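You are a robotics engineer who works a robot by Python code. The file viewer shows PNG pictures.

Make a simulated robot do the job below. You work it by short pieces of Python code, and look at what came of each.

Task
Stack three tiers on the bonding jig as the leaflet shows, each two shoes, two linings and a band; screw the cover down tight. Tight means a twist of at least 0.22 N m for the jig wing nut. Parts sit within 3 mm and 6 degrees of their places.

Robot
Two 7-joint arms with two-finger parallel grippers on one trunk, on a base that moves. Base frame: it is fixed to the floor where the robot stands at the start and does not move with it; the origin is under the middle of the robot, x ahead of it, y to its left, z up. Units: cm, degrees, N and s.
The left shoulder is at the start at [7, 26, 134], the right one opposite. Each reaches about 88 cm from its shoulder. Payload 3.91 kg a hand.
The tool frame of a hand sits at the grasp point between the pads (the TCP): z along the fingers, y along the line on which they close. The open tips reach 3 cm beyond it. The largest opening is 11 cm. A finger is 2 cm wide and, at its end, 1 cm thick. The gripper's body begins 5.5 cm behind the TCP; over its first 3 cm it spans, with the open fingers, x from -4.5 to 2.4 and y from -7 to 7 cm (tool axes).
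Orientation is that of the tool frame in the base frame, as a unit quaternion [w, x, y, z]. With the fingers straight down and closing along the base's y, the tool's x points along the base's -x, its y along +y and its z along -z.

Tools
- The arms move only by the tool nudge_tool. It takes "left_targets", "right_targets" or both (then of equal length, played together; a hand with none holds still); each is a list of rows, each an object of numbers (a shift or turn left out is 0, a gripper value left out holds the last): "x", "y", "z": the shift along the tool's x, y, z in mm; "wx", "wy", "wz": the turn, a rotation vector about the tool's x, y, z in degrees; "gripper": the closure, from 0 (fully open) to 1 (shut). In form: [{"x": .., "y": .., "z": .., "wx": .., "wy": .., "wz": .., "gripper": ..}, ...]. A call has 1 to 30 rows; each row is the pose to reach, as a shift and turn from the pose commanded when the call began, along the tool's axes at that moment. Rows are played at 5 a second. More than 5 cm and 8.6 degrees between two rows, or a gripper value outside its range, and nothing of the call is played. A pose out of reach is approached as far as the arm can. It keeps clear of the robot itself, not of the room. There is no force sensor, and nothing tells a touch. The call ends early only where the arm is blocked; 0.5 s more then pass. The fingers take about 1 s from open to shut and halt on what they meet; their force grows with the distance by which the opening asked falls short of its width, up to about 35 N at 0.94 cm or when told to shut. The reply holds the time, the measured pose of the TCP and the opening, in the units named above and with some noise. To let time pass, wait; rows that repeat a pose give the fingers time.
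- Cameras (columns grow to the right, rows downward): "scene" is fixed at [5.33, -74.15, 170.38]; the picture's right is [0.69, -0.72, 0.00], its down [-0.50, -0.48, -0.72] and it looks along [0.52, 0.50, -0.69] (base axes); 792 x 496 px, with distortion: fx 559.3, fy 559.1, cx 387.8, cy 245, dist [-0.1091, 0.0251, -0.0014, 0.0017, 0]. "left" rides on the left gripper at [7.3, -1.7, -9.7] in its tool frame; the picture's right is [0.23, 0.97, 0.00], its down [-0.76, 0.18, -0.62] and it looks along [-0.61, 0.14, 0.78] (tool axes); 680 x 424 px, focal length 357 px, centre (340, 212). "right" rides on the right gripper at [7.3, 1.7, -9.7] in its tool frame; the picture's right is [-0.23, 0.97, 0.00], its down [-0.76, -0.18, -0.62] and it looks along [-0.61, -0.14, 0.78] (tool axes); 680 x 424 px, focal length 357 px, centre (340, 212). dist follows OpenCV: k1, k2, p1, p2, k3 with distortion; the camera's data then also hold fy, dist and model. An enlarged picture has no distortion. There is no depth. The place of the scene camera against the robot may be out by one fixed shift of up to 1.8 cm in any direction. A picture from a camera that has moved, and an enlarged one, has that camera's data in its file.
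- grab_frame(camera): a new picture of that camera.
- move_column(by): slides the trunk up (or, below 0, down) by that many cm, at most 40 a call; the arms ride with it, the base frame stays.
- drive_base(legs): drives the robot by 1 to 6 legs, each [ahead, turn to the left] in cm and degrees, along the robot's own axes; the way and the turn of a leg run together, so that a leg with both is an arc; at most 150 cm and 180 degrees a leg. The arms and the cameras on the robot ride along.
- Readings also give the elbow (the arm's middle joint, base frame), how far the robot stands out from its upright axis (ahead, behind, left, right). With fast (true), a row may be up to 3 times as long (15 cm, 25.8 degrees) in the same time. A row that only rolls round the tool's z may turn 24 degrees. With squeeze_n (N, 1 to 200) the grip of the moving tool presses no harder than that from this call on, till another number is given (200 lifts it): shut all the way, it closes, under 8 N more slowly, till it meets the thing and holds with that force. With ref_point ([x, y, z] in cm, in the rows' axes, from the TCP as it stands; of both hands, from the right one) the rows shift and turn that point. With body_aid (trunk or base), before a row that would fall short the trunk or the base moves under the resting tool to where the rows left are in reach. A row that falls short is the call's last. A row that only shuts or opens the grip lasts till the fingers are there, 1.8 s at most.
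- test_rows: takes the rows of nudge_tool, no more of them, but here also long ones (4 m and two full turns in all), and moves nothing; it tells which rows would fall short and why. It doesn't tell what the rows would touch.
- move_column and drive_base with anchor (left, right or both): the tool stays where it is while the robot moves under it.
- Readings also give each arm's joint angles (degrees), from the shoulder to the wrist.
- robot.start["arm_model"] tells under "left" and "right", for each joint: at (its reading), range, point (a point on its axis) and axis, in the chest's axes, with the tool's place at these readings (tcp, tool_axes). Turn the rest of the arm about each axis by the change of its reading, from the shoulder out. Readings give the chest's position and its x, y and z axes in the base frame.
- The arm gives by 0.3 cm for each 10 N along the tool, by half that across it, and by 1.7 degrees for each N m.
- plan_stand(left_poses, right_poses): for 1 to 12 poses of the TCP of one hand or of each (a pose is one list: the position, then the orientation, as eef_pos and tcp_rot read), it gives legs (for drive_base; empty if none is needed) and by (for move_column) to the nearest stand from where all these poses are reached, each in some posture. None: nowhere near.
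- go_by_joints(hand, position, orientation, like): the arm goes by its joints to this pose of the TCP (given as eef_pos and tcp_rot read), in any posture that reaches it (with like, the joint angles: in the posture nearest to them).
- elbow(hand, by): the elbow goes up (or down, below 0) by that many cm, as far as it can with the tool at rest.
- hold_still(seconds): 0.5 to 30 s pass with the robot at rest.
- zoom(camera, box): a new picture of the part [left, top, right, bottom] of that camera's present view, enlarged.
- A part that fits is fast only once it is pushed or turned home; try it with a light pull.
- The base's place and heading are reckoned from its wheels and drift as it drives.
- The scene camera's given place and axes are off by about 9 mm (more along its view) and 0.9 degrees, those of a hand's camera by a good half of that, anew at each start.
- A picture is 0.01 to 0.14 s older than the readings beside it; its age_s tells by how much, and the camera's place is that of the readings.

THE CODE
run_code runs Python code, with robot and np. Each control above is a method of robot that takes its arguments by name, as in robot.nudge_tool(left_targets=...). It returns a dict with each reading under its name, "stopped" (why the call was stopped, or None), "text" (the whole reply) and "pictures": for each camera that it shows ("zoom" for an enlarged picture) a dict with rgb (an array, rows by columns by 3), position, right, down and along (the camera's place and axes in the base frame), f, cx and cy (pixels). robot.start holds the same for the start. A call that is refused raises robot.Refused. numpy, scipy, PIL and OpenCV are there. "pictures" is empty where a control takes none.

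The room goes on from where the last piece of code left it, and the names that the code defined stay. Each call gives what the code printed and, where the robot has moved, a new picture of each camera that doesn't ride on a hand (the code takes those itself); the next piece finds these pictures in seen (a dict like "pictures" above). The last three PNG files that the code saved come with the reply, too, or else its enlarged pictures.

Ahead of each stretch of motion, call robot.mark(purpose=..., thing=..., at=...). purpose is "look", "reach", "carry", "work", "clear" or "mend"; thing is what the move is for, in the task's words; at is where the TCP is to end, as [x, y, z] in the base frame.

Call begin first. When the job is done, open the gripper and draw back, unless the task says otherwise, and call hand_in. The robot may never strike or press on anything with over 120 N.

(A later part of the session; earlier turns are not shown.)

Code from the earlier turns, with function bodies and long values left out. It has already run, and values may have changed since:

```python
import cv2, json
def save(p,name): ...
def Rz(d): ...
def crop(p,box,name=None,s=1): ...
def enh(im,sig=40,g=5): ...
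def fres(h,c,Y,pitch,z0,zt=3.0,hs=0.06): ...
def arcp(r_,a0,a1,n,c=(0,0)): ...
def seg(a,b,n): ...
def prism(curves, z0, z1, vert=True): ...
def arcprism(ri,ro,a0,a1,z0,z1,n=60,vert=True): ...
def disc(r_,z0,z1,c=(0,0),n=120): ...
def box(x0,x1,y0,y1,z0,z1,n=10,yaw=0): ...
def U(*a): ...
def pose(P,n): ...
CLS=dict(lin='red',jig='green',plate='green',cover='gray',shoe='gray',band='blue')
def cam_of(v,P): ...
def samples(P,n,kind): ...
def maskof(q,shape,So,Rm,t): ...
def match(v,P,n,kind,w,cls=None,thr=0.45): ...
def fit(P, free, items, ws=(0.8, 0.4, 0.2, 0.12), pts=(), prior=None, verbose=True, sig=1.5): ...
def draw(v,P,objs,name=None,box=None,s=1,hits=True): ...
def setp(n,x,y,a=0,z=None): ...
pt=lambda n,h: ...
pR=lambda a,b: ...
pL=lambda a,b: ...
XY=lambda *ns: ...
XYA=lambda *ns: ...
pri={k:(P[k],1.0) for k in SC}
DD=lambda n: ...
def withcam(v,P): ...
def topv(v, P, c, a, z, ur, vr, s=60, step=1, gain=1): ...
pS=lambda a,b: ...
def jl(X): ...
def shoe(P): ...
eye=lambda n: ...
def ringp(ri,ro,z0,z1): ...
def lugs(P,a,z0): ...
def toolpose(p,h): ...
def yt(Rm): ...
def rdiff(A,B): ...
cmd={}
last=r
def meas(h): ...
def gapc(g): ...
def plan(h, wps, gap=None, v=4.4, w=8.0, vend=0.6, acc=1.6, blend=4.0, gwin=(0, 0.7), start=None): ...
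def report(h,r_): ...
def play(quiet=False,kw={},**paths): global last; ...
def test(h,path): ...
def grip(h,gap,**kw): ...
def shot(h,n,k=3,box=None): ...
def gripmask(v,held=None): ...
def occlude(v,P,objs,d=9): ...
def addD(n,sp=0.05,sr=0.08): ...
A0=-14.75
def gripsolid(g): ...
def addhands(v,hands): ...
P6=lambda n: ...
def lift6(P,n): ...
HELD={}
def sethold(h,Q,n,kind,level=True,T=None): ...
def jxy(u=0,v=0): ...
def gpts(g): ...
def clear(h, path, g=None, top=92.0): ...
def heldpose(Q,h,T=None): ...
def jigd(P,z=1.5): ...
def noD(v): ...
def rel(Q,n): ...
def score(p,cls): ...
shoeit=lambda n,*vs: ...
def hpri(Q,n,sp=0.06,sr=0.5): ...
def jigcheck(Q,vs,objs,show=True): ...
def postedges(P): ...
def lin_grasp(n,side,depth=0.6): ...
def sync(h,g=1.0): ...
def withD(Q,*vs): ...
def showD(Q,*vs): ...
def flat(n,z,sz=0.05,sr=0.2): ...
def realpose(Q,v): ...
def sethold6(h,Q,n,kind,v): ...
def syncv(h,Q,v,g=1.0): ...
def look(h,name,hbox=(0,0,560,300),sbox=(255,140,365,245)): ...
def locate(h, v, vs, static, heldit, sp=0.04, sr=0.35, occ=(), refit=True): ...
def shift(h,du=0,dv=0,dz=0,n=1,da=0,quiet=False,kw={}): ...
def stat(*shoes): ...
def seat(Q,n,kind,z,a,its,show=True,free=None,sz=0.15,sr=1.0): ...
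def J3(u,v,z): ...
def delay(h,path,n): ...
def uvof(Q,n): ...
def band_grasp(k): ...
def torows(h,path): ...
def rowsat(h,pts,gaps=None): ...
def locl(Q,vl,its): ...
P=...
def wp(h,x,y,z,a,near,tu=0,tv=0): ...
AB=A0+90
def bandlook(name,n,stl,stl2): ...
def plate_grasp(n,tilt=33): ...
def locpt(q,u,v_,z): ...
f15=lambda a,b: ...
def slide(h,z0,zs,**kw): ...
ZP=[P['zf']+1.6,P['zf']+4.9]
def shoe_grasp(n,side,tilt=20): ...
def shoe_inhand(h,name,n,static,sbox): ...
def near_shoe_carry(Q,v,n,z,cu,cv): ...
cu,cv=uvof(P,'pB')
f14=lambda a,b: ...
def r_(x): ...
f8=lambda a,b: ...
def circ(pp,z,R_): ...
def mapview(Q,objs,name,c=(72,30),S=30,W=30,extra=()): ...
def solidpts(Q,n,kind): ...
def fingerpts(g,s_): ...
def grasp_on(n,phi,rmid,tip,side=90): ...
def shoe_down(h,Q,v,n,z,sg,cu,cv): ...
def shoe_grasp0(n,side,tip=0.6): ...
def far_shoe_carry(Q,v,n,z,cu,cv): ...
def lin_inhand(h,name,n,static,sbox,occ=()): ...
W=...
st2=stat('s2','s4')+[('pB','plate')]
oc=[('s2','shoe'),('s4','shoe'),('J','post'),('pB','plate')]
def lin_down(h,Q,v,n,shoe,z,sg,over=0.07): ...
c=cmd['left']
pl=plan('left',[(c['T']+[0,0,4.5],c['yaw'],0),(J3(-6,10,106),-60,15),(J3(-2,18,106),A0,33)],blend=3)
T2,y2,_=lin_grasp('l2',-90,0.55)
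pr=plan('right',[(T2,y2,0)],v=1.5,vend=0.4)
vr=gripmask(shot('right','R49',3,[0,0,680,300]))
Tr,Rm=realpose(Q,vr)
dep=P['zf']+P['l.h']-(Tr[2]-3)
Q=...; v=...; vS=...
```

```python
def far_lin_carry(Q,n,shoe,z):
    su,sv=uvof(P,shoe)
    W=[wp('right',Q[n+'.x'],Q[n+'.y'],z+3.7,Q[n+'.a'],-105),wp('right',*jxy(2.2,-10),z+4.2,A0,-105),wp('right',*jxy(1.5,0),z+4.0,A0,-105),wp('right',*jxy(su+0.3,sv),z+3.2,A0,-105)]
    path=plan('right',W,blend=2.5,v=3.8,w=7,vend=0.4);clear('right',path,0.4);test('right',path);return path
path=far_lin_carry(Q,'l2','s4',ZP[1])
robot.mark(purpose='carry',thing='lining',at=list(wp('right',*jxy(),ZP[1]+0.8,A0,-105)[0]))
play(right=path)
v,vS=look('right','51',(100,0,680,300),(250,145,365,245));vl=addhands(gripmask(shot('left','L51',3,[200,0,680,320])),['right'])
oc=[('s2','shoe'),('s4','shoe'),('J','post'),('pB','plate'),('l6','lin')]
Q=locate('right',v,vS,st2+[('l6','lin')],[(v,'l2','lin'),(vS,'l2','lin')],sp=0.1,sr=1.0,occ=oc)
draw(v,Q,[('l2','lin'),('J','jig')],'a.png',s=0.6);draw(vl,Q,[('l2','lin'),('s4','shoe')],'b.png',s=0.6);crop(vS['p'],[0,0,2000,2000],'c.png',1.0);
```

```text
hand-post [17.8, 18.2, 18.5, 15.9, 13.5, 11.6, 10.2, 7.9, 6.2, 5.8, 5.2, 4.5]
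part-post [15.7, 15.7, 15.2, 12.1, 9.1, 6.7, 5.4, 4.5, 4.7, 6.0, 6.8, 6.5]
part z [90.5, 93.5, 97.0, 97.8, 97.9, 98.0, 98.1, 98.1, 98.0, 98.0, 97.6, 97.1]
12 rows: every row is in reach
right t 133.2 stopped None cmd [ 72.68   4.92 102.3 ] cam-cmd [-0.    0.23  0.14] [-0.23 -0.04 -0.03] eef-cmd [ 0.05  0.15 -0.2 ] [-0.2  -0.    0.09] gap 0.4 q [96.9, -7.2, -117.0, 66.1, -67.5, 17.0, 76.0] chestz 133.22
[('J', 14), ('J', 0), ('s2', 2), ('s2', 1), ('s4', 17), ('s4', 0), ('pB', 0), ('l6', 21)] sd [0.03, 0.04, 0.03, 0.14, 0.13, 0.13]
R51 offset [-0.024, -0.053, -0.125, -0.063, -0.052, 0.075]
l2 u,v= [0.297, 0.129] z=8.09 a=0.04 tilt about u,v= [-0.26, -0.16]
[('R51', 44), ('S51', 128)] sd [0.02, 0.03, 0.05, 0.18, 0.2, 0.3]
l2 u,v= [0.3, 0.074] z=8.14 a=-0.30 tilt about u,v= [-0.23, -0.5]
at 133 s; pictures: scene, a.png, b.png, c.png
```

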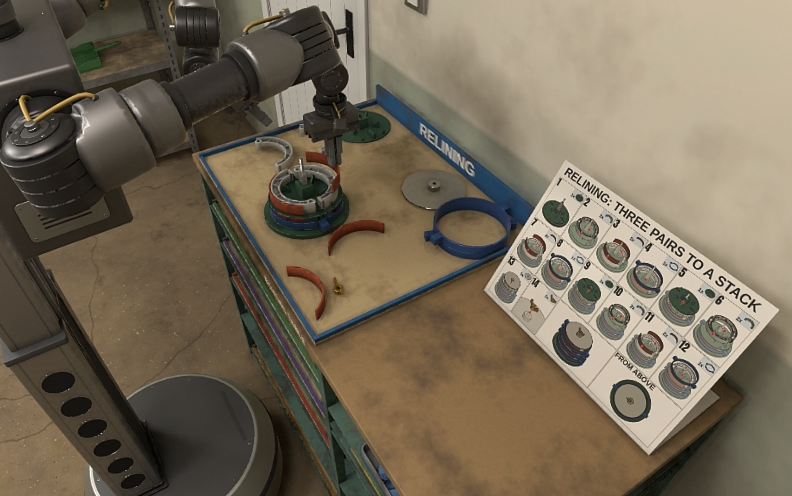

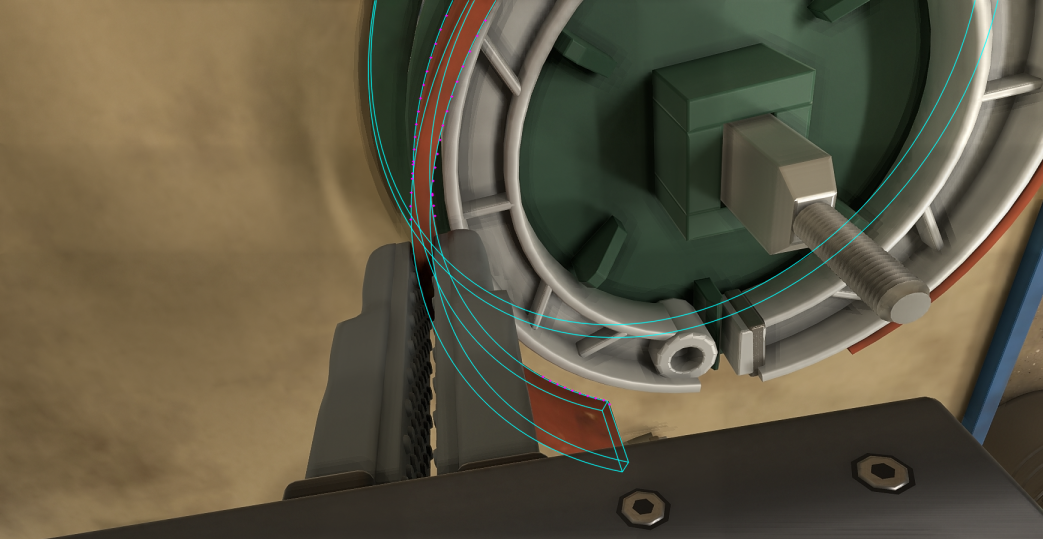

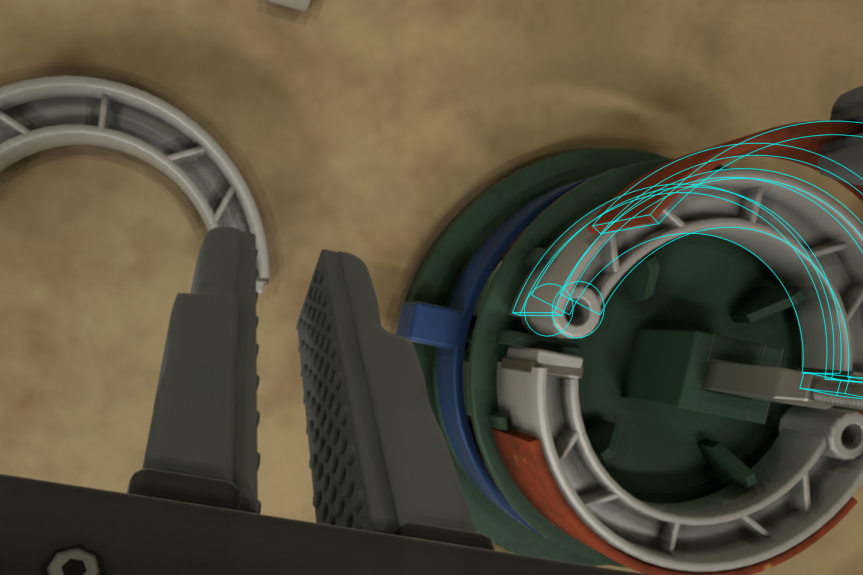

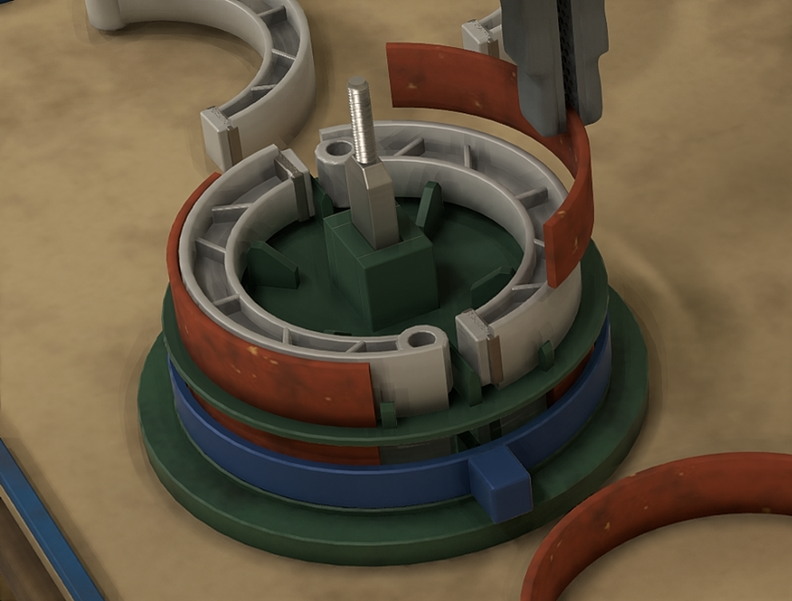

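```python
def refit(Q,views,parts,fixed,allocc,z=None,zs=0.03):
    # joint fit of hand-picture offsets and placed parts
    hv=[w for w in views if w['h']!='scene'];Q=withD(Q,*hv);its=[]
    for w in views:
        for n,k in parts+fixed:
            wo=occlude(w,Q,[o for o in allocc.get(n,[])]) if allocc.get(n) else w
            its+=[(wo,n,k,c) for c in(('gray','-green') if k=='shoe' else(CLS[k],))]
    fr_=sum([DD(w['n']) for w in hv],[]);pr_=dict(pri)
    for n,k in parts:
        fr_+=P6(n);pr_.update(flat(n,Q[n+'.z'] if z is None or k in('plate',) else z,zs,0.15));pr_[n+'.a']=(Q[n+'.a'],0.01 if k=='plate' else 2)
    Q=fit(Q,fr_,its,ws=(0.2,0.1),prior=pr_,verbose=False);showD(Q,*hv)
    for n,k in parts:print(sum(len(m[0]) for it,m in fit.M if it[1]==n),end=' ');rel(Q,n)
    return Q
po=[('J','post'),('l2','lin')]
Q=refit(Q,[v,vS,vl],[('s2','shoe'),('s4','shoe'),('l6','lin'),('pB','plate')],[('J','jig'),('s3','shoe'),('l4','lin'),('b2','band')],{'s2':po+[('l6','lin')],'s4':po,'J':[('pB','plate'),('b2','band'),('l2','lin')],'pB':po+[('s2','shoe'),('s4','shoe'),('l6','lin')],'b2':[('pB','plate')]},ZP[1])
for n in('s2','s4','l6','pB'):
    for k in P6(n):P[k]=Q[k]
Q=heldpose(Q,'right',realpose(Q,v));Q=fit(Q,P6('l2'),[(w,'l2','lin') for w in(v,vS,vl)],ws=(0.2,0.1),prior=hpri(Q,'l2',0.1,0.7),verbose=False);rel(Q,'l2')
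lin_down('right',Q,v,'l2','s4',ZP[1],1,0.08)
v,vS=look('right','52',(100,0,680,300),(250,145,365,245))
Q=locate('right',v,vS,st2+[('l6','lin')],[(v,'l2','lin'),(vS,'l2','lin')],sp=0.1,sr=1.0,occ=oc)
crop(v['p'],[400,0,1740,900],'a.png',0.6);
```

```text
R51 offset [0.016, -0.039, -0.16, 0.011, -0.008, 0.039]
L51 offset [-0.013, -0.115, -0.05, -0.127, -0.026, -0.055]
170 s2 u,v= [0.168, 0.078] z=4.94 a=0.56 tilt about u,v= [0.06, 0.06]
205 s4 u,v= [0.061, 0.001] z=4.94 a=1.14 tilt about u,v= [0.07, -0.06]
197 l6 u,v= [0.146, 0.058] z=4.92 a=0.27 tilt about u,v= [0.01, 0.07]
59 pB u,v= [0.018, -0.143] z=4.67 a=-0.00 tilt about u,v= [0.0, 0.01]
l2 u,v= [0.329, 0.114] z=8.12 a=-0.20 tilt about u,v= [-0.22, -0.34]
right real-cmd [ 0.02  0.19 -0.02] [-0.22 -0.05  0.01]
bottom above plate 0.78
right t 134.3 stopped None cmd [72.36  5.09 99.79] cam-cmd [ 0.09 -0.02  0.28] [ 0.1  -0.11 -0.31] eef-cmd [ 0.18 -0.04  0.06] [ 0.06 -0.11 -0.21] gap 0.4 q [94.3, -7.2, -117.7, 65.1, -66.1, 15.5, 75.5] chestz 133.38
[('J', 14), ('J', 0), ('s2', 0), ('s2', 0), ('s4', 0), ('s4', 0), ('pB', 0), ('l6', 0)] sd [0.04, 0.05, 0.08, 0.14, 0.14, 0.15]
R52 offset [0.011, -0.024, -0.003, -0.016, -0.006, 0.01]
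l2 u,v= [0.095, 0.037] z=5.94 a=-0.30 tilt about u,v= [0.11, -0.09]
[('R52', 29), ('S52', 81)] sd [0.04, 0.05, 0.06, 0.24, 0.27, 0.4]
l2 u,v= [0.087, 0.014] z=5.92 a=-0.21 tilt about u,v= [0.24, 0.27]
at 134 s; pictures: scene, a.png
```

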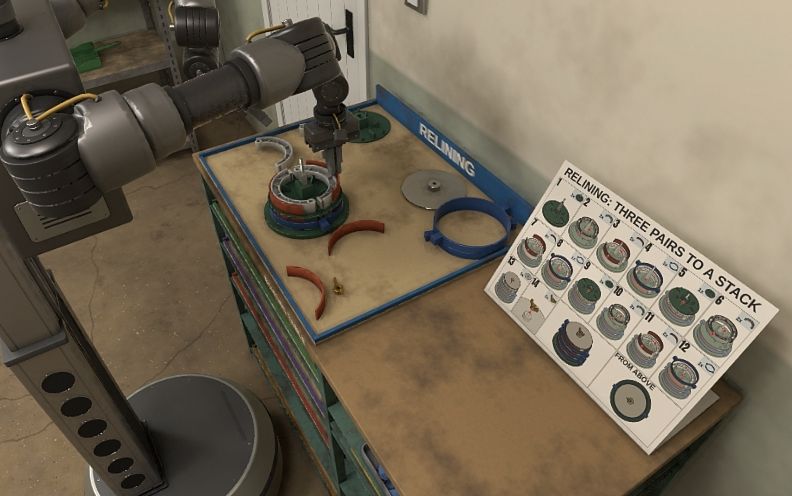

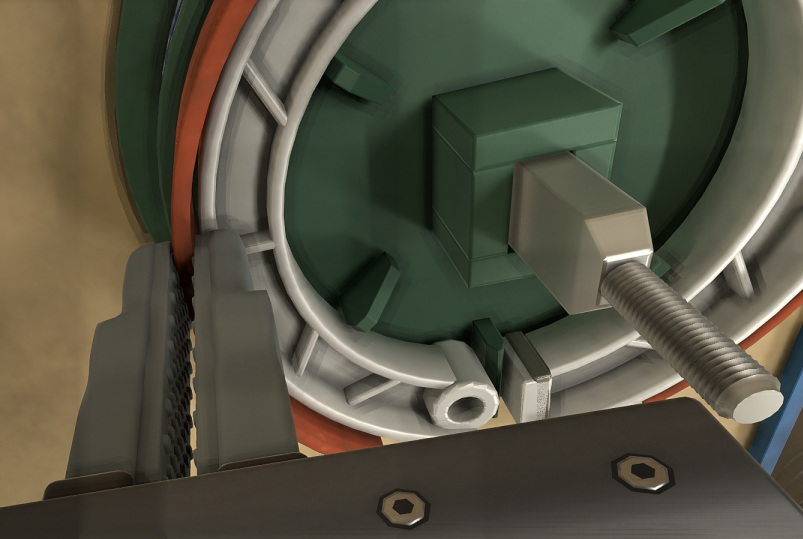

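```python
print(last['clock'],last['right_finger_gap'],list(HELD),cmd['right']['T'])
P['pB.x'],P['pB.y']=jxy(0.05,-0.03)
def locate2(h,v,static,occmap):
    # tie a hand picture to fixed parts; occmap: name -> parts that hide it
    Q=withD(P,v);ho=[]
    for hh in HELD:Q=heldpose(Q,hh);ho.append((HELD[hh]['n'],HELD[hh]['kind']))
    its=[(occlude(v,Q,ho+occmap.get(it[0],[])),)+tuple(it) for it in static]
    Q=fit(Q,DD(v['n']),its,ws=(0.3,0.15,0.1),prior={**pri,**{k:(0,0.12 if i<3 else 0.15) for i,k in enumerate(DD(v['n']))}},verbose=False)
    print([(it[1],len(m[0])) for it,m in fit.M],'sd',np.round(list(fit.sd.values()),2).tolist());showD(Q,v)
    if h in HELD:Q=heldpose(Q,h,realpose(Q,v));rel(Q,HELD[h]['n'])
    return Q
v,vS=look('right','53',(100,0,680,300),(250,145,365,245));vl=addhands(gripmask(shot('left','L53',3,[200,0,680,320])),['right'])
ps=[('J','post')]
om2={'J':[('pB','plate'),('b2','band')],'s2':ps+[('l6','lin')],'s4':ps,'l6':ps+[('s2','shoe')]}
sh=lambda *ns:[(n,'shoe',c) for n in ns for c in('gray','-green')]
Ql=locate2('left',vl,[('J','jig'),('s3','shoe'),('l6','lin')]+sh('s2','s4'),om2)
Q=locate2('right',v,[('J','jig'),('l6','lin')]+sh('s2','s4'),om2);Q.update({k:Ql[k] for k in DD(vl['n'])})
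Q=fit(Q,P6('l2'),[(v,'l2','lin'),(vS,'l2','lin'),(vl,'l2','lin')],ws=(0.25,0.12),prior=hpri(Q,'l2',0.1,0.7),verbose=False);print([len(m[0]) for it,m in fit.M]);rel(Q,'l2')
T,Rm=realpose(Q,v);print('real-cmd',T-cmd['right']['T'],'tips above plate',T[2]-3-ZP[1])
crop(vS['p'],[0,0,2000,2000],'a.png',1.2);draw(vl,Q,[('l2','lin')],'b.png',s=0.6);
```

```text
134.3 0.4 ['right'] [72.36  5.09 99.79]
[('J', 0), ('s3', 71), ('l6', 26), ('s2', 0), ('s2', 75), ('s4', 0), ('s4', 13)] sd [0.03, 0.03, 0.03, 0.1, 0.12, 0.06]
L53 offset [-0.105, -0.176, -0.171, 0.016, -0.091, -0.094]
[('J', 14), ('l6', 0), ('s2', 0), ('s2', 1), ('s4', 0), ('s4', 45)] sd [0.02, 0.04, 0.06, 0.13, 0.13, 0.15]
R53 offset [0.13, 0.024, -0.18, 0.077, 0.065, -0.003]
l2 u,v= [0.19, 0.122] z=5.77 a=-0.31 tilt about u,v= [0.18, 0.0]
[32, 81, 0]
l2 u,v= [0.191, 0.122] z=5.76 a=-0.20 tilt about u,v= [0.11, -0.43]
real-cmd [0.22 0.01 0.1 ] tips above plate 2.9397059076443526
at 134 s; pictures: a.png, b.png
```

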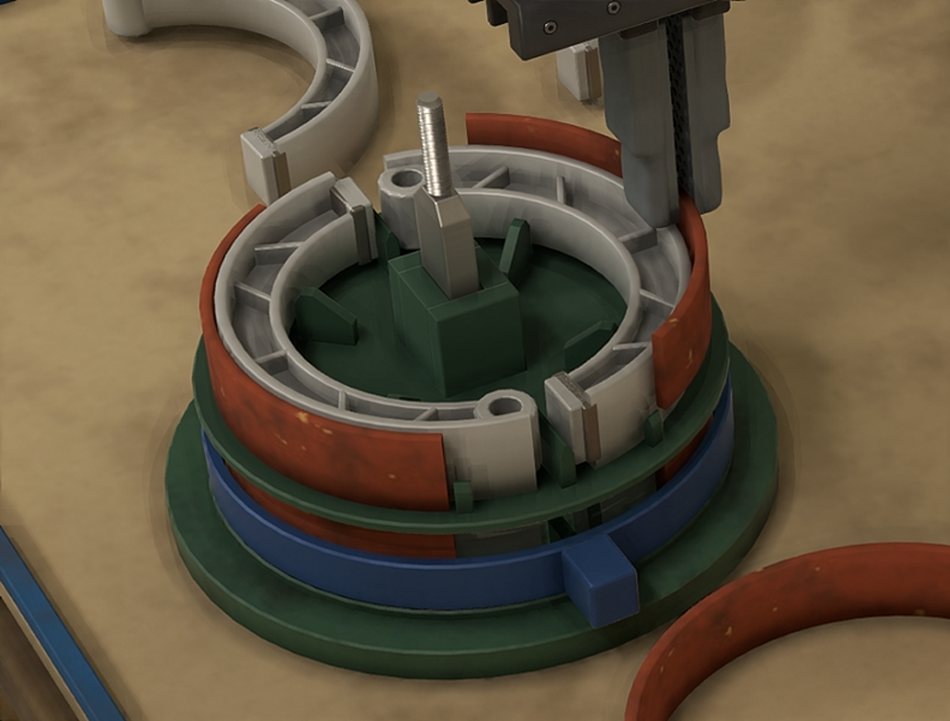

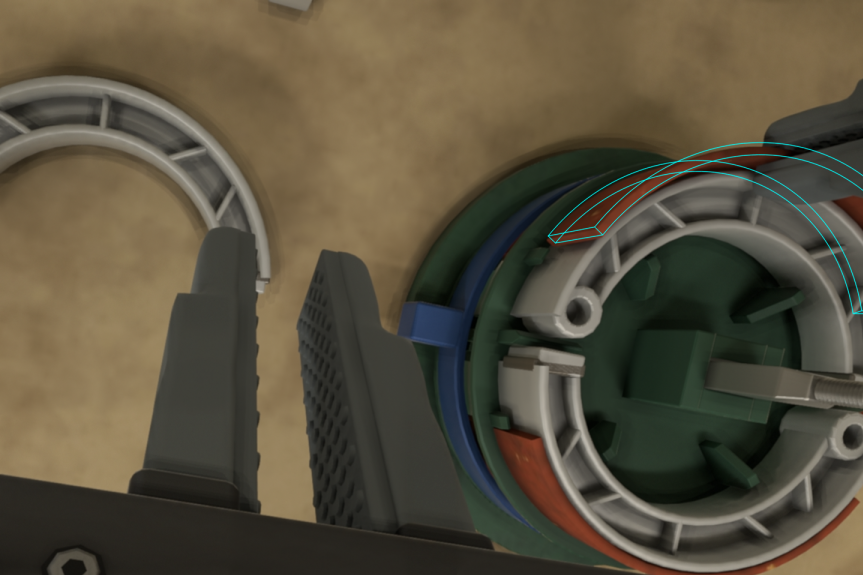

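```python
shift('right',-0.14,-0.05,-0.05,quiet=True)
robot.mark(purpose='clear',thing='lining',at=list(cmd['right']['T']))
grip('right',1.3);HELD.pop('right')
def addhands(v,hands):
    q=cam_of(v,P);m=np.zeros(v['p']['rgb'].shape[:2],np.uint8);m[v['p']['rgb'].sum(2)==0]=1
    for h in hands:
        T,Rm=meas(h);So=gripsolid(last[h+'_finger_gap'])
        if v['h']!='scene':So=So[:4]+box(-2.6,2.55,-5.7,5.7,-8,-5.2,2)[0]
        for s_ in So:
            X=np.vstack([np.c_[s_[0],np.full(len(s_[0]),z_)] for z_ in s_[1:]])@Rm.T+T
            if ((X-q['position'])@q['along']).min()>1:m|=maskof(q,m.shape,[s_],Rm,T)
    v['occ']=v.get('occ',0)|cv2.dilate(m,np.ones((5,5),np.uint8));return v
v,vS=look('right','54',(100,0,680,300),(250,145,365,245));vl=addhands(gripmask(shot('left','L54',3,[200,0,680,320])),['right'])
Q=dict(P);Q.update({'l2.x':jxy(0.05)[0],'l2.y':jxy(0.05)[1],'l2.z':ZP[1],'l2.a':A0,'l2.rx':0,'l2.ry':0})
Q=withD(Q,v,vl)
Q=fit(Q,XYA('l2'),[(vS,'l2','lin')],ws=(0.4,0.2),verbose=False)
om={'s2':ps+[('l6','lin')],'s4':ps,'J':[('pB','plate'),('b2','band')],'b2':[('pB','plate')],'l2':ps+[('s4','shoe')],'l6':[]}
Q=refit(Q,[v,vS,vl],[('s2','shoe'),('s4','shoe'),('l6','lin'),('l2','lin')],[('J','jig'),('s3','shoe'),('l4','lin'),('b2','band')],om,ZP[1],0.02)
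crop(v['p'],[400,0,1740,900],'a.png',0.6);crop(vS['p'],[0,0,2000,2000],'b.png',1.2);draw(vl,Q,[],'c.png',s=0.6);
```

```text
right t 135.8 stopped None cmd [72.22  5.08 99.74] cam-cmd [ 0.08 -0.03  0.26] [ 0.19 -0.25  0.09] eef-cmd [ 0.13  0.16 -0.05] [ 0.13 -0.2   0.04] gap 1.26 q [94.4, -6.9, -117.5, 66.0, -66.0, 15.1, 75.6] chestz 133.37
R54 offset [-0.013, 0.078, -0.009, 0.031, 0.051, -0.036]
L54 offset [-0.086, -0.122, -0.185, -0.122, -0.078, 0.006]
147 s2 u,v= [0.163, 0.095] z=4.93 a=0.67 tilt about u,v= [-0.01, 0.12]
208 s4 u,v= [-0.129, 0.066] z=4.90 a=0.41 tilt about u,v= [0.09, 0.08]
171 l6 u,v= [0.096, 0.086] z=4.94 a=-0.06 tilt about u,v= [-0.0, 0.25]
119 l2 u,v= [0.167, 0.096] z=4.89 a=0.08 tilt about u,v= [0.03, 0.06]
at 136 s; pictures: scene, a.png, b.png, c.png
```

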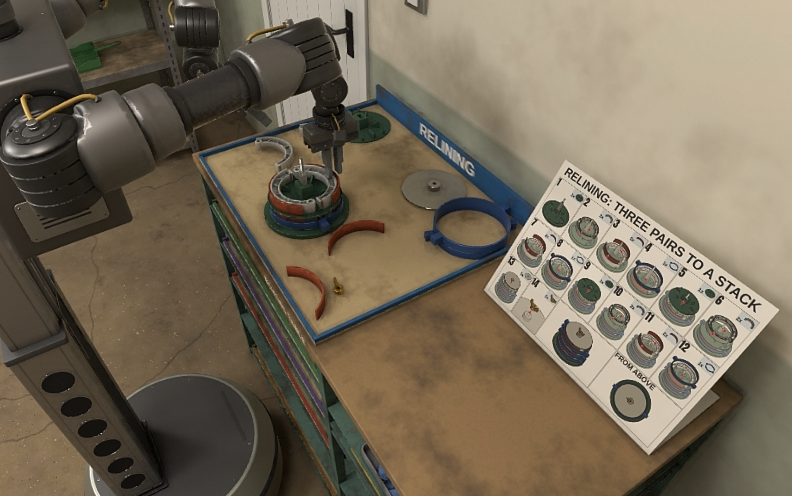

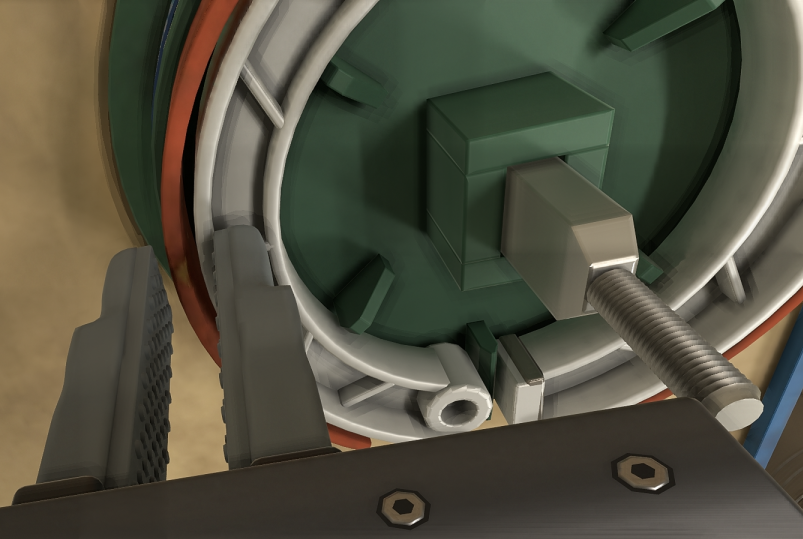

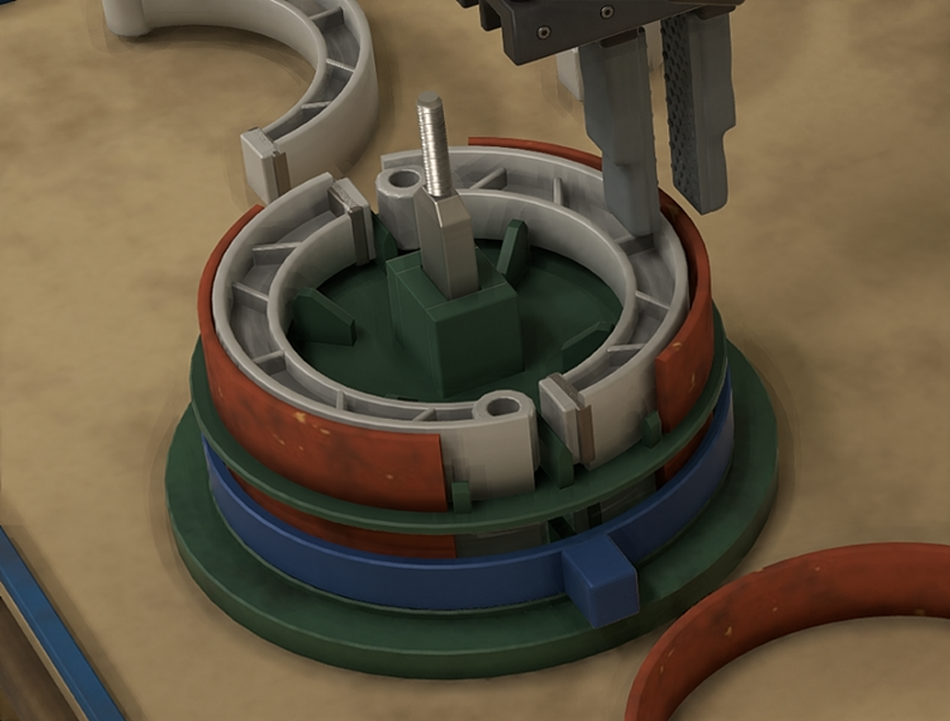

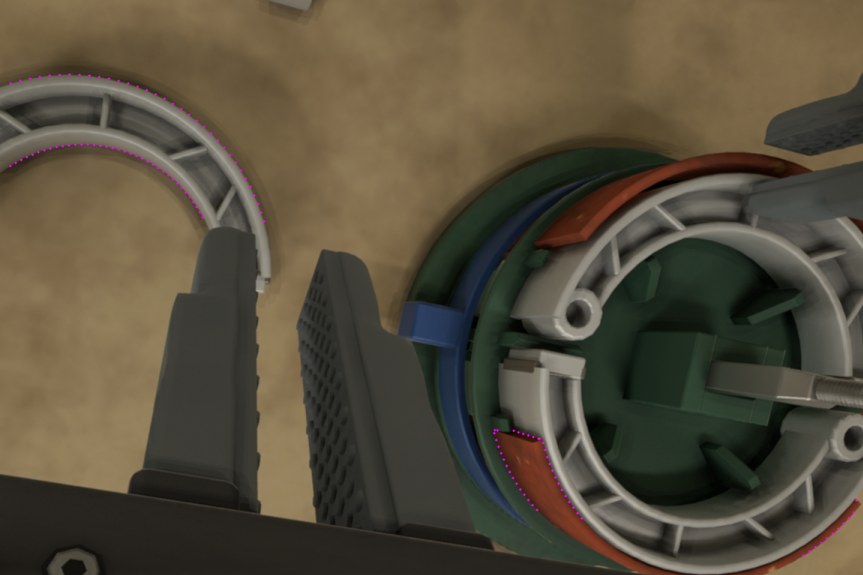

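```python
for n in('s2','s4','l6','l2'):
    for k in P6(n):P[k]=Q[k]
save((vl['occ'][::4,::4]*255).astype(np.uint8),'c.png')
def push_far(zp,r_end,vv=0.0):
    z0=cmd['right']['T'][2];zl=zp+1.4+3
    pts=[J3(8.6,vv,z0+0.4),J3(9.9,vv,z0+0.3),J3(10.15,vv,zl+0.5),J3(9.95,vv,zl),J3(9.65,vv,zl),J3(r_end,vv,zl)]
    robot.mark(purpose='work',thing='lining',at=list(pts[-1]));play(right=rowsat('right',pts))
push_far(ZP[1],9.38,0.0)
v,vS=look('right','55',(100,0,680,300),(250,145,365,245));vl=gripmask(shot('left','L55',3,[200,0,680,320]))
Q=dict(P);Q['l2.x'],Q['l2.y']=jxy(-0.08,0.06)
Q=refit(Q,[v,vS,vl],[('s2','shoe'),('s4','shoe'),('l6','lin'),('l2','lin')],[('J','jig'),('s3','shoe'),('l4','lin'),('b2','band')],om,ZP[1],0.02)
crop(v['p'],[400,0,1740,900],'a.png',0.6);draw(vl,Q,[],'b.png',s=0.6);
```

```text
right t 137.5 stopped None cmd [74.07  4.59 98.35] cam-cmd [0.07 0.03 0.18] [-0.1  -0.08  0.12] eef-cmd [ 0.04  0.2  -0.1 ] [-0.17  0.    0.04] gap 1.29 q [92.1, -9.8, -120.2, 57.0, -65.3, 17.9, 70.8] chestz 133.37
R55 offset [-0.026, 0.047, -0.13, 0.063, 0.129, -0.025]
L55 offset [-0.087, -0.121, -0.122, -0.14, 0.001, -0.016]
156 s2 u,v= [0.088, 0.072] z=4.92 a=0.33 tilt about u,v= [0.05, 0.06]
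220 s4 u,v= [-0.154, 0.071] z=4.94 a=0.31 tilt about u,v= [0.06, -0.16]
170 l6 u,v= [0.051, 0.049] z=4.91 a=-0.11 tilt about u,v= [0.02, 0.06]
112 l2 u,v= [-0.167, 0.075] z=4.90 a=0.15 tilt about u,v= [0.07, -0.01]
at 138 s; pictures: scene, c.png, a.png, b.png
```

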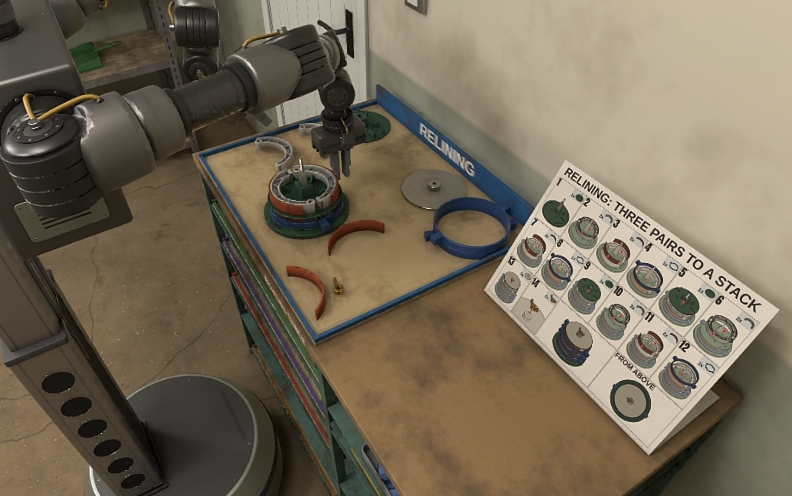

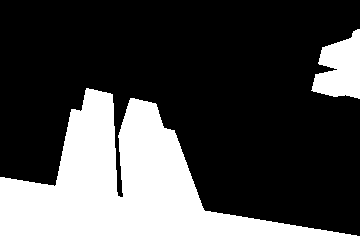

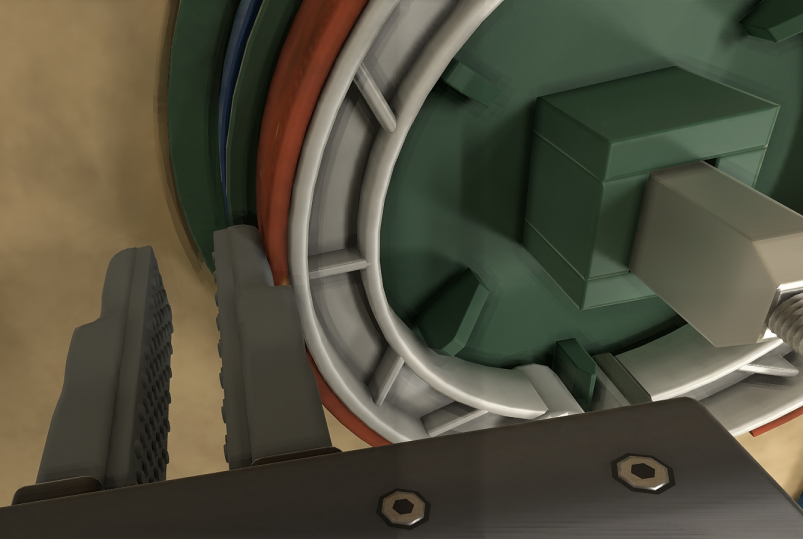

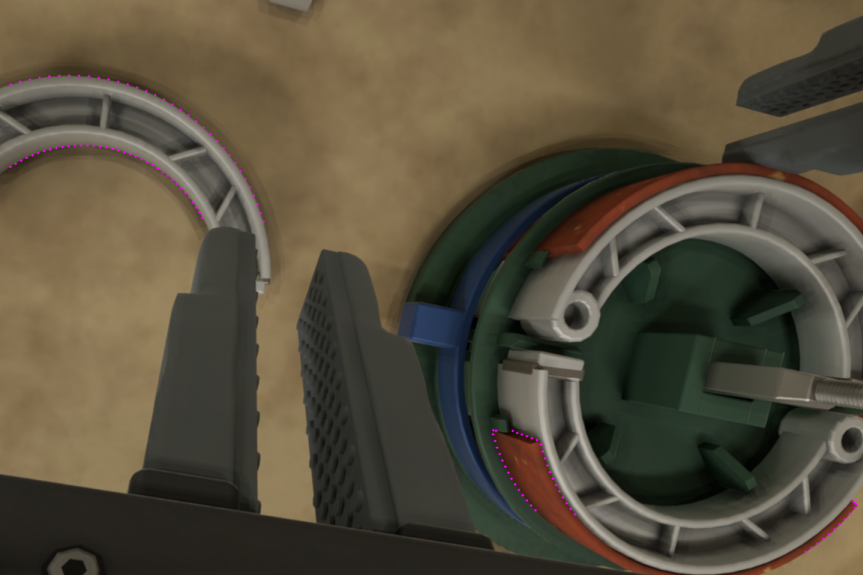

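```python
for n in('s2','s4','l6','l2'):
    for k in P6(n):P[k]=Q[k]
P['pB.x'],P['pB.y']=jxy(-0.03,0.03)
syncv('right',Q,v,0.4)
TB,yb,_=band_grasp(1);TB=TB+[0,0,0.08];c=cmd['right']
path=plan('right',[(c['T']+Rz(A0)@[0.7,0,0.3],c['yaw'],0),(c['T']+Rz(A0)@[1.2,0,4],c['yaw']-3,0),(TB+[0,1,6.5],yb+8,0),(TB+[0,0,3],yb,0),(TB,yb,0)],gap=2.9,blend=2.5,gwin=(0.3,0.7),vend=0.35);clear('right',path);test('right',path)
```

```text
right real-cmd [0.04 0.08 0.05] [-0.04  0.05  0.1 ]
hand-post [4.4, 6.1, 7.0, 8.1, 9.5, 11.3, 13.2, 15.1, 17.1, 19.1, 21.2, 23.3, 23.3, 22.7, 22.5, 22.4]
hand z [96.5, 99.1, 99.2, 99.0, 98.8, 98.7, 98.5, 98.3, 98.2, 98.0, 97.8, 97.6, 95.9, 93.6, 91.9, 91.1]
16 rows: every row is in reach
at 138 s; pictures: scene
```

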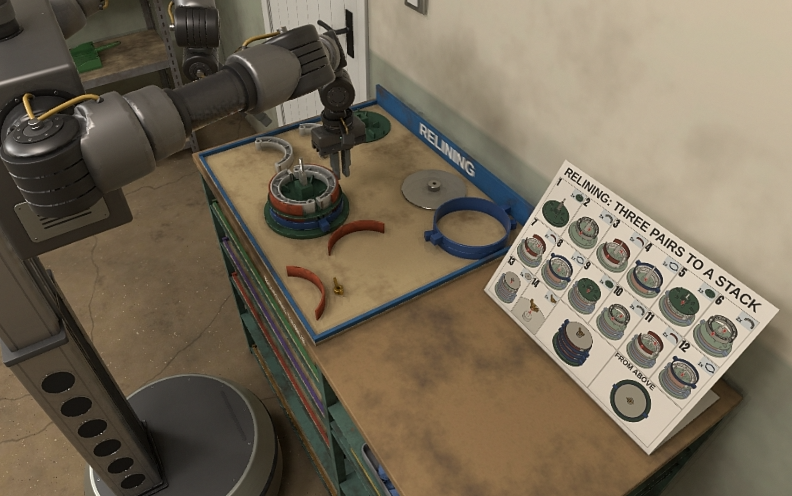

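```python
robot.mark(purpose='reach',thing='band',at=list(TB))
play(right=path)
v,vS=look('right','56',(0,0,680,300),(405,175,530,275))
Q=locate2('right',v,[('B','bands2'),('l4','lin')],{});T,Rm=realpose(Q,v)
print('real-cmd',T-cmd['right']['T'],rdiff(Rm,cmd['right']['R']),'in band frame',Rz(-P['B.a1'])@(T-[P['B.x'],P['B.y'],P['zf']+1.8+3]))
draw(v,Q,[('B','bands2')],'a.png',s=0.55);
```

```text
right t 141.2 stopped None cmd [ 75.88 -22.51  94.13] cam-cmd [ 0.   -0.08 -0.06] [0.16 0.14 0.22] eef-cmd [ 0.12 -0.01 -0.35] [0.14 0.21 0.36] gap 2.88 q [82.2, 9.5, -113.5, 31.6, -69.8, 16.8, 117.3] chestz 133.47
[('B', 58), ('l4', 0)] sd [0.03, 0.01, 0.04, 0.14, 0.14, 0.12]
R56 offset [0.015, 0.009, 0.011, 0.028, 0.002, 0.002]
real-cmd [ 0.02 -0.07 -0.05] [0.19 0.14 0.22] in band frame [-9.46 -0.06  0.23]
at 141 s; pictures: scene, a.png
```

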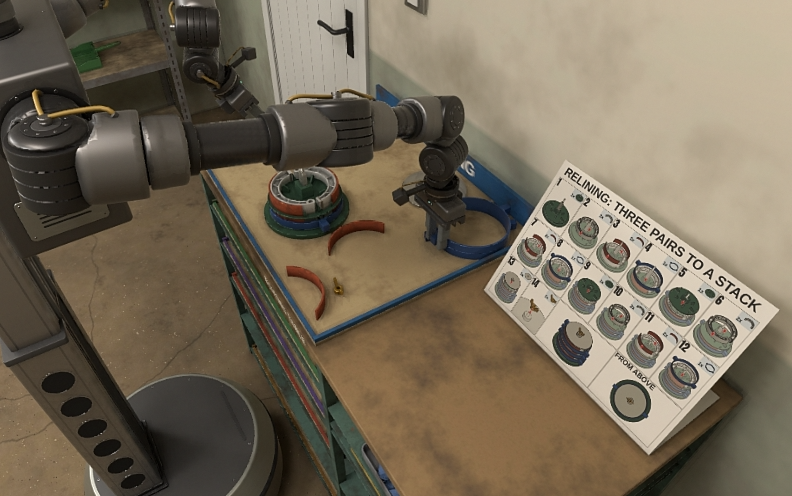

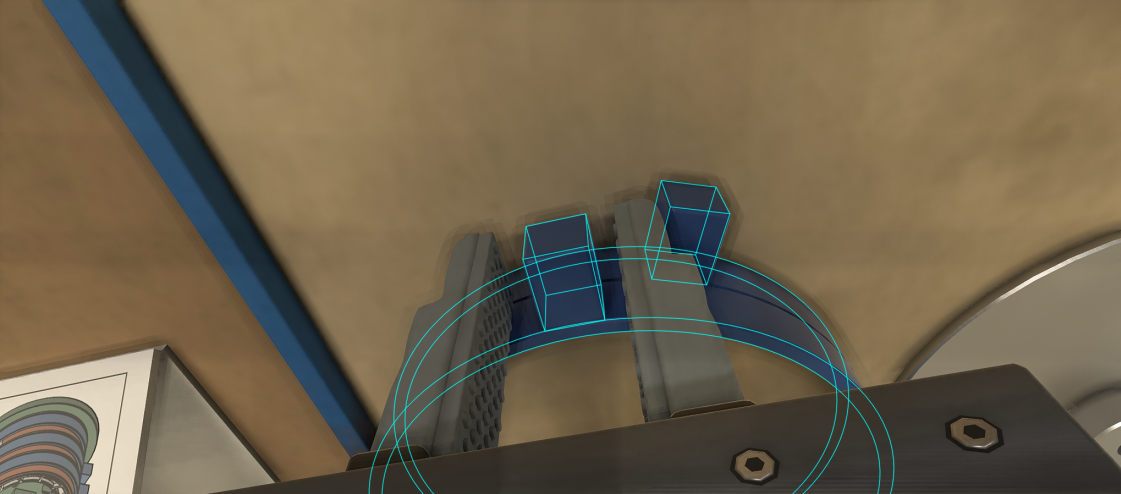

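```python
def band_take(n,k,Q,v,z,cu,cv):
    grip('right',0);T,Rm=realpose(Q,v);a=yt(Rm)[0]+180
    Q=dict(Q);ctr=np.array([P['B.x'],P['B.y'],P['zf']+1.8*k]);r_=(Rz(-a)@(ctr-T))[0];c_=T+Rz(a)@[r_,0,0]
    Q.update({n+'.x':c_[0],n+'.y':c_[1],n+'.z':ctr[2],n+'.a':a,n+'.rx':0,n+'.ry':0})
    for kk in P6(n):P[kk]=Q[kk]
    sethold6('right',Q,n,'band',v);syncv('right',Q,v,0.5);a=(a+180)%360-180;print(HELD['right']['t'],a)
    W=[wp('right',c_[0]-0.7,c_[1]+0.7,99,a,a-180),wp('right',*jxy(14,-12),106,a+40,a-140),wp('right',*jxy(0,0),106,AB-8,-110),wp('right',*jxy(cu,cv),z+6.5,AB,-105,-3),wp('right',*jxy(cu,cv+0.08),z+3.6,AB,-105,-3)]
    path=plan('right',W,blend=4,v=3.6,w=6.5,vend=0.4);clear('right',path,1.6);test('right',path);return path
path=band_take('b1',1,Q,v,ZP[1],-0.05,0.05)
```

```text
right t 142.0 stopped None cmd [ 75.88 -22.51  94.13] cam-cmd [-0.04  0.01 -0.08] [ 0.27  0.1  -0.21] eef-cmd [ 0.11 -0.02 -0.21] [ 0.37  0.18 -0.21] gap 1.55 q [82.2, 9.4, -113.4, 31.4, -69.9, 16.7, 117.6] chestz 133.47
right real-cmd [ 0.02 -0.07 -0.05] [0.19 0.14 0.22]
[-9.47 -0.01  3.2 ] -14.50637372610413
hand-post [22.5, 22.9, 23.1, 22.3, 20.9, 19.8, 18.8, 17.6, 16.6, 15.1, 13.6, 12.1, 10.8, 9.7, 8.8, 8.0, 6.9, 5.4, 4.8]
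part-post [28.0, 27.6, 26.3, 23.4, 20.6, 17.7, 15.0, 12.3, 9.5, 6.8, 4.2, 2.5, 2.6, 4.5, 6.7, 7.3, 6.7, 6.6, 6.6]
part z [92.4, 95.5, 98.9, 100.5, 101.7, 102.8, 103.9, 105.0, 105.8, 106.0, 106.0, 106.0, 106.0, 106.0, 105.6, 103.0, 99.8, 97.9, 97.0]
19 rows: every row is in reach
at 142 s; pictures: scene
```

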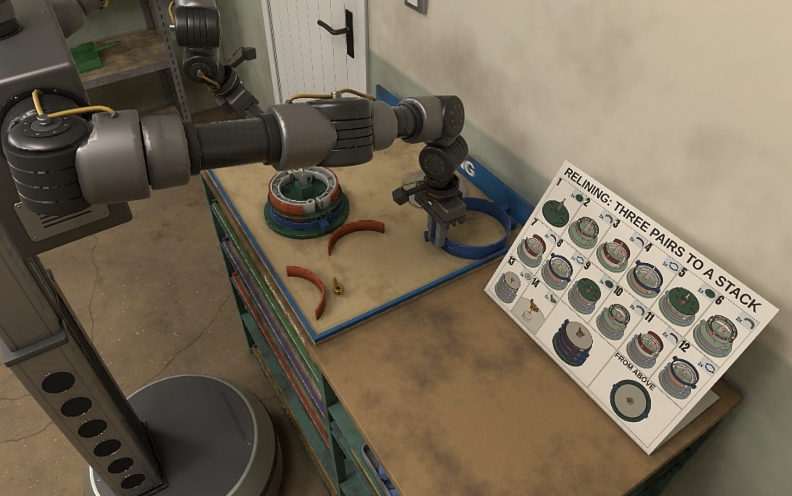

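```python
robot.mark(purpose='carry',thing='band',at=list(J3(0,-9.5,ZP[1]+3.2)))
play(right=path)
def bandlook2(name,n,fixedR,fixedL,om):
    v,vS=look('right',name,(100,0,600,280),(250,135,365,245));vl=addhands(gripmask(shot('left','L'+name,3,[200,0,680,320])),['right'])
    Ql=locate2('left',vl,fixedL,om);Q=locate2('right',v,fixedR,om);Q.update({k:Ql[k] for k in DD(vl['n'])})
    Q=fit(Q,P6(n),[(w,n,'band') for w in(v,vS,vl)],ws=(0.3,0.15,0.1),prior=hpri(Q,n,0.1,1),verbose=False);print([len(m[0]) for it,m in fit.M],'sd',np.round(list(fit.sd.values()),2).tolist());rel(Q,n)
    return Q,v,vS,vl
fR=[('J','jig'),('l4','lin'),('b2','band')];fL=[('J','jig'),('s3','shoe'),('l6','lin'),('l2','lin'),('b2','band')]+sh('s2','s4')
Q,v,vS,vl=bandlook2('57','b1',fR,fL,om)
draw(vS,Q,[],'b.png',s=1.1);draw(vl,Q,[('b1','band')],'c.png',s=0.6);
```

```text
right t 146.4 stopped None cmd [ 62.62  -1.86 101.27] cam-cmd [ 0.07 -0.06 -0.09] [ 0.11 -0.25 -0.3 ] eef-cmd [ 0.09  0.15 -0.36] [ 0.03 -0.24 -0.19] gap 1.55 q [98.9, 7.9, -117.6, 99.0, -65.9, 4.8, 90.9] chestz 133.59
[('J', 27), ('s3', 71), ('l6', 30), ('l2', 35), ('b2', 34), ('s2', 1), ('s2', 59), ('s4', 25), ('s4', 56)] sd [0.03, 0.02, 0.03, 0.08, 0.09, 0.04]
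L57 offset [-0.005, -0.026, -0.048, -0.144, 0.061, 0.038]
[('J', 39), ('l4', 106), ('b2', 45)] sd [0.03, 0.02, 0.03, 0.11, 0.12, 0.05]
R57 offset [-0.001, 0.068, 0.003, 0.015, 0.033, 0.057]
b1 u,v= [0.071, 0.165] z=8.44 a=89.75 tilt about u,v= [-2.82, -0.16]
[21, 141, 93] sd [0.01, 0.01, 0.01, 0.14, 0.13, 0.13]
b1 u,v= [0.108, 0.2] z=8.25 a=89.83 tilt about u,v= [-3.46, -0.01]
at 146 s; pictures: scene, b.png, c.png
```

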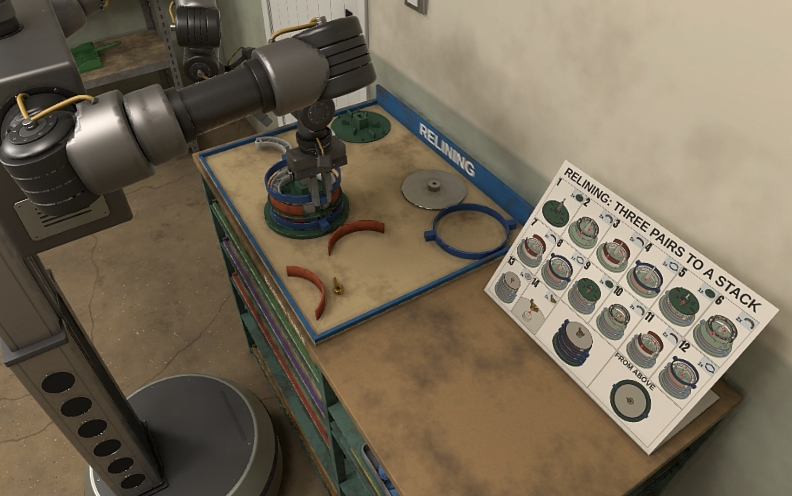

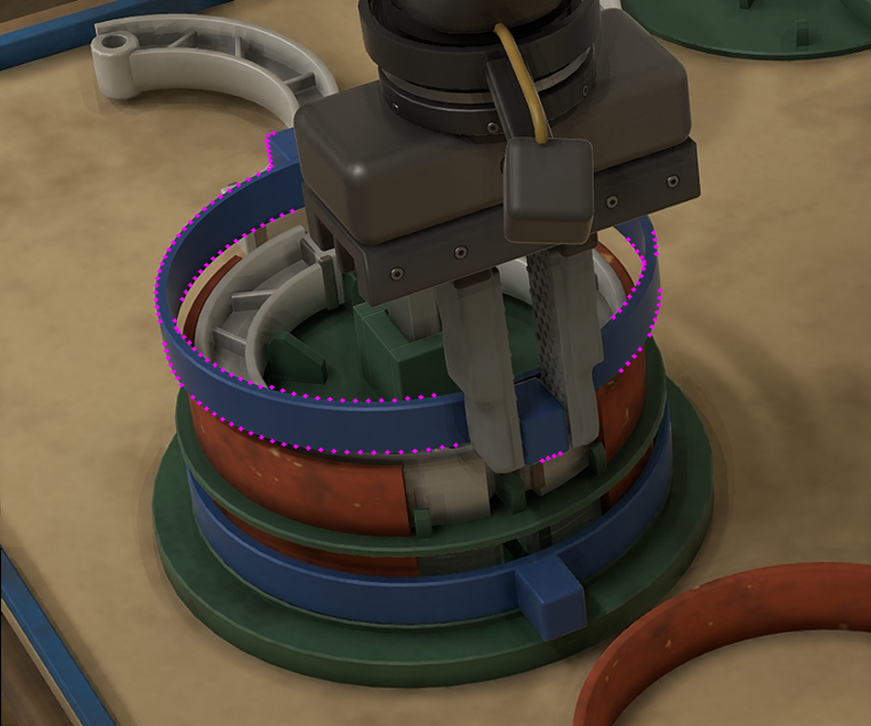

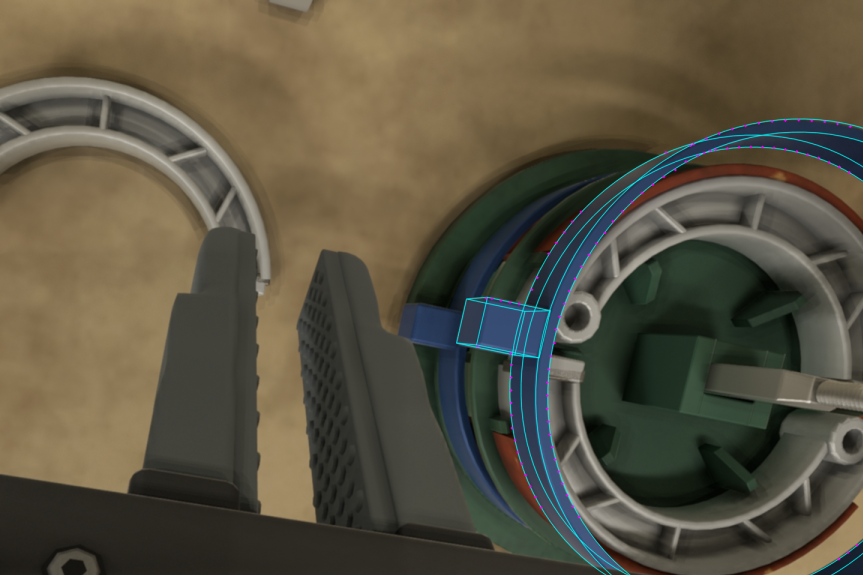

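```python
import inspect
print(cmd, HELD.keys(), ZP)
from PIL import Image
Image.fromarray(np.zeros((8,8,3),np.uint8)).save('x.png')
```

```text
{'left': {'T': array([ 67.65,  24.9 , 106.  ]), 'R': array([[ 0.81, -0.25,  0.53],
       [-0.21, -0.97, -0.14],
       [ 0.54,  0.  , -0.84]]), 'yaw': np.float64(-14.75)}, 'right': {'T': array([ 62.62,  -1.86, 101.27]), 'R': array([[-0.25, -0.97, -0.02],
       [-0.97,  0.25, -0.05],
       [ 0.06,  0.  , -1.  ]]), 'yaw': np.float64(-104.75760423342528)}} dict_keys(['right']) [np.float64(90.64730374462475), np.float64(93.94730374462476)]
at 146 s; pictures: x.png
```

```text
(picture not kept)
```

```python
rel(Q,'b1')
sethold6('right',Q,'b1','band',v); syncv('right',Q,v,0.8)
print(HELD['right'], heldpose('right') if True else '')
cu,cv=-0.05,0.06
W=[wp('right',*jxy(cu,cv+0.1),ZP[1]+3.1,AB,-105,-3),wp('right',*jxy(cu,cv+0.08),ZP[1]+2.75,AB,-105,-3)]
for w_ in W:print(w_[0]-cmd['right']['T'],w_[1:])
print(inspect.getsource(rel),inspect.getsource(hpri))
print(fR,fL,om)
Image.fromarray(np.zeros((8,8,3),np.uint8)).save('x.png')
```

```text
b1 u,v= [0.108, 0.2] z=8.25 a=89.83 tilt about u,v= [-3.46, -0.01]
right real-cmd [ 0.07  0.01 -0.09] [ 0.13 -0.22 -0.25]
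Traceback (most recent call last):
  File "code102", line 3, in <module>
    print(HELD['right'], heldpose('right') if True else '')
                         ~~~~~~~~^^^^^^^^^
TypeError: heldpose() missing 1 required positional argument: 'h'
at 146 s; pictures: none, as the robot has not moved
```

```python
print(HELD['right'])
cu,cv=-0.05,0.06
W=[wp('right',*jxy(cu,cv+0.1),ZP[1]+3.1,AB,-105,-3),wp('right',*jxy(cu,cv+0.08),ZP[1]+2.75,AB,-105,-3)]
for w_ in W:print(Rz(-A0)@(w_[0]-cmd['right']['T']),w_[1:])
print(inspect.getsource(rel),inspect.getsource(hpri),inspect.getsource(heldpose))
print(fR,fL,om)
Image.fromarray(np.zeros((8,8,3),np.uint8)).save('x.png')
```

```text
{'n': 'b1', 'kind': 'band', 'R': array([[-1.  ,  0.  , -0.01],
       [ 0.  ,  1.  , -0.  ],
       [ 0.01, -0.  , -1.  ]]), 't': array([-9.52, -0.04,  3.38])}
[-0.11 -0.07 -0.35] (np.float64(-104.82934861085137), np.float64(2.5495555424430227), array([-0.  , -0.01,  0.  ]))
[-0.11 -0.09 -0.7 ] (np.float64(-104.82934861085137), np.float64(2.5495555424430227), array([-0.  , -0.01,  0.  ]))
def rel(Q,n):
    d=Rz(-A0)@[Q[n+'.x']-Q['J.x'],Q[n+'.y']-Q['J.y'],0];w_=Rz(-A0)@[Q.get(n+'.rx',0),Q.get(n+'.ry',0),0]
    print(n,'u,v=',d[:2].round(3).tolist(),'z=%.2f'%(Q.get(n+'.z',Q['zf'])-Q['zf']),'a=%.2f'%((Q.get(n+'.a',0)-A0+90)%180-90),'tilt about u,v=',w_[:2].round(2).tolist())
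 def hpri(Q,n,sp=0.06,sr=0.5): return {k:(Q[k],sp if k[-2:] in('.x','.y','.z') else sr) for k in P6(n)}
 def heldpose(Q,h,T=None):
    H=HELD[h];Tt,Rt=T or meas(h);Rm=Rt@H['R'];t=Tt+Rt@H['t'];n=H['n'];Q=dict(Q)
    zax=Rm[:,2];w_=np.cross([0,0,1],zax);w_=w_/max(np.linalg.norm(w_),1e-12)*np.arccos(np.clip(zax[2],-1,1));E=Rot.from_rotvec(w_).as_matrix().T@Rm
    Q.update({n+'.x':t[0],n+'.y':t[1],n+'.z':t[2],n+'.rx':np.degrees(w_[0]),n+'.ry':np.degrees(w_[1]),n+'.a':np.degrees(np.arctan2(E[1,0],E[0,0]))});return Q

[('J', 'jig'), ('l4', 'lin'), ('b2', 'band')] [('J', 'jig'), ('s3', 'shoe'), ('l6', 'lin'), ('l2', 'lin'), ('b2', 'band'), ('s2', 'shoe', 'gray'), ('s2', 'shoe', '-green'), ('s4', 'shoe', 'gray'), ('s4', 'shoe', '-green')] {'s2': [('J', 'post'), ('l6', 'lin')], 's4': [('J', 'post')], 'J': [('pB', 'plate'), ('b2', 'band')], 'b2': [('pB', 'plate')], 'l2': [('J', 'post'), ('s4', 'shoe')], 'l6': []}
at 146 s; pictures: x.png
```

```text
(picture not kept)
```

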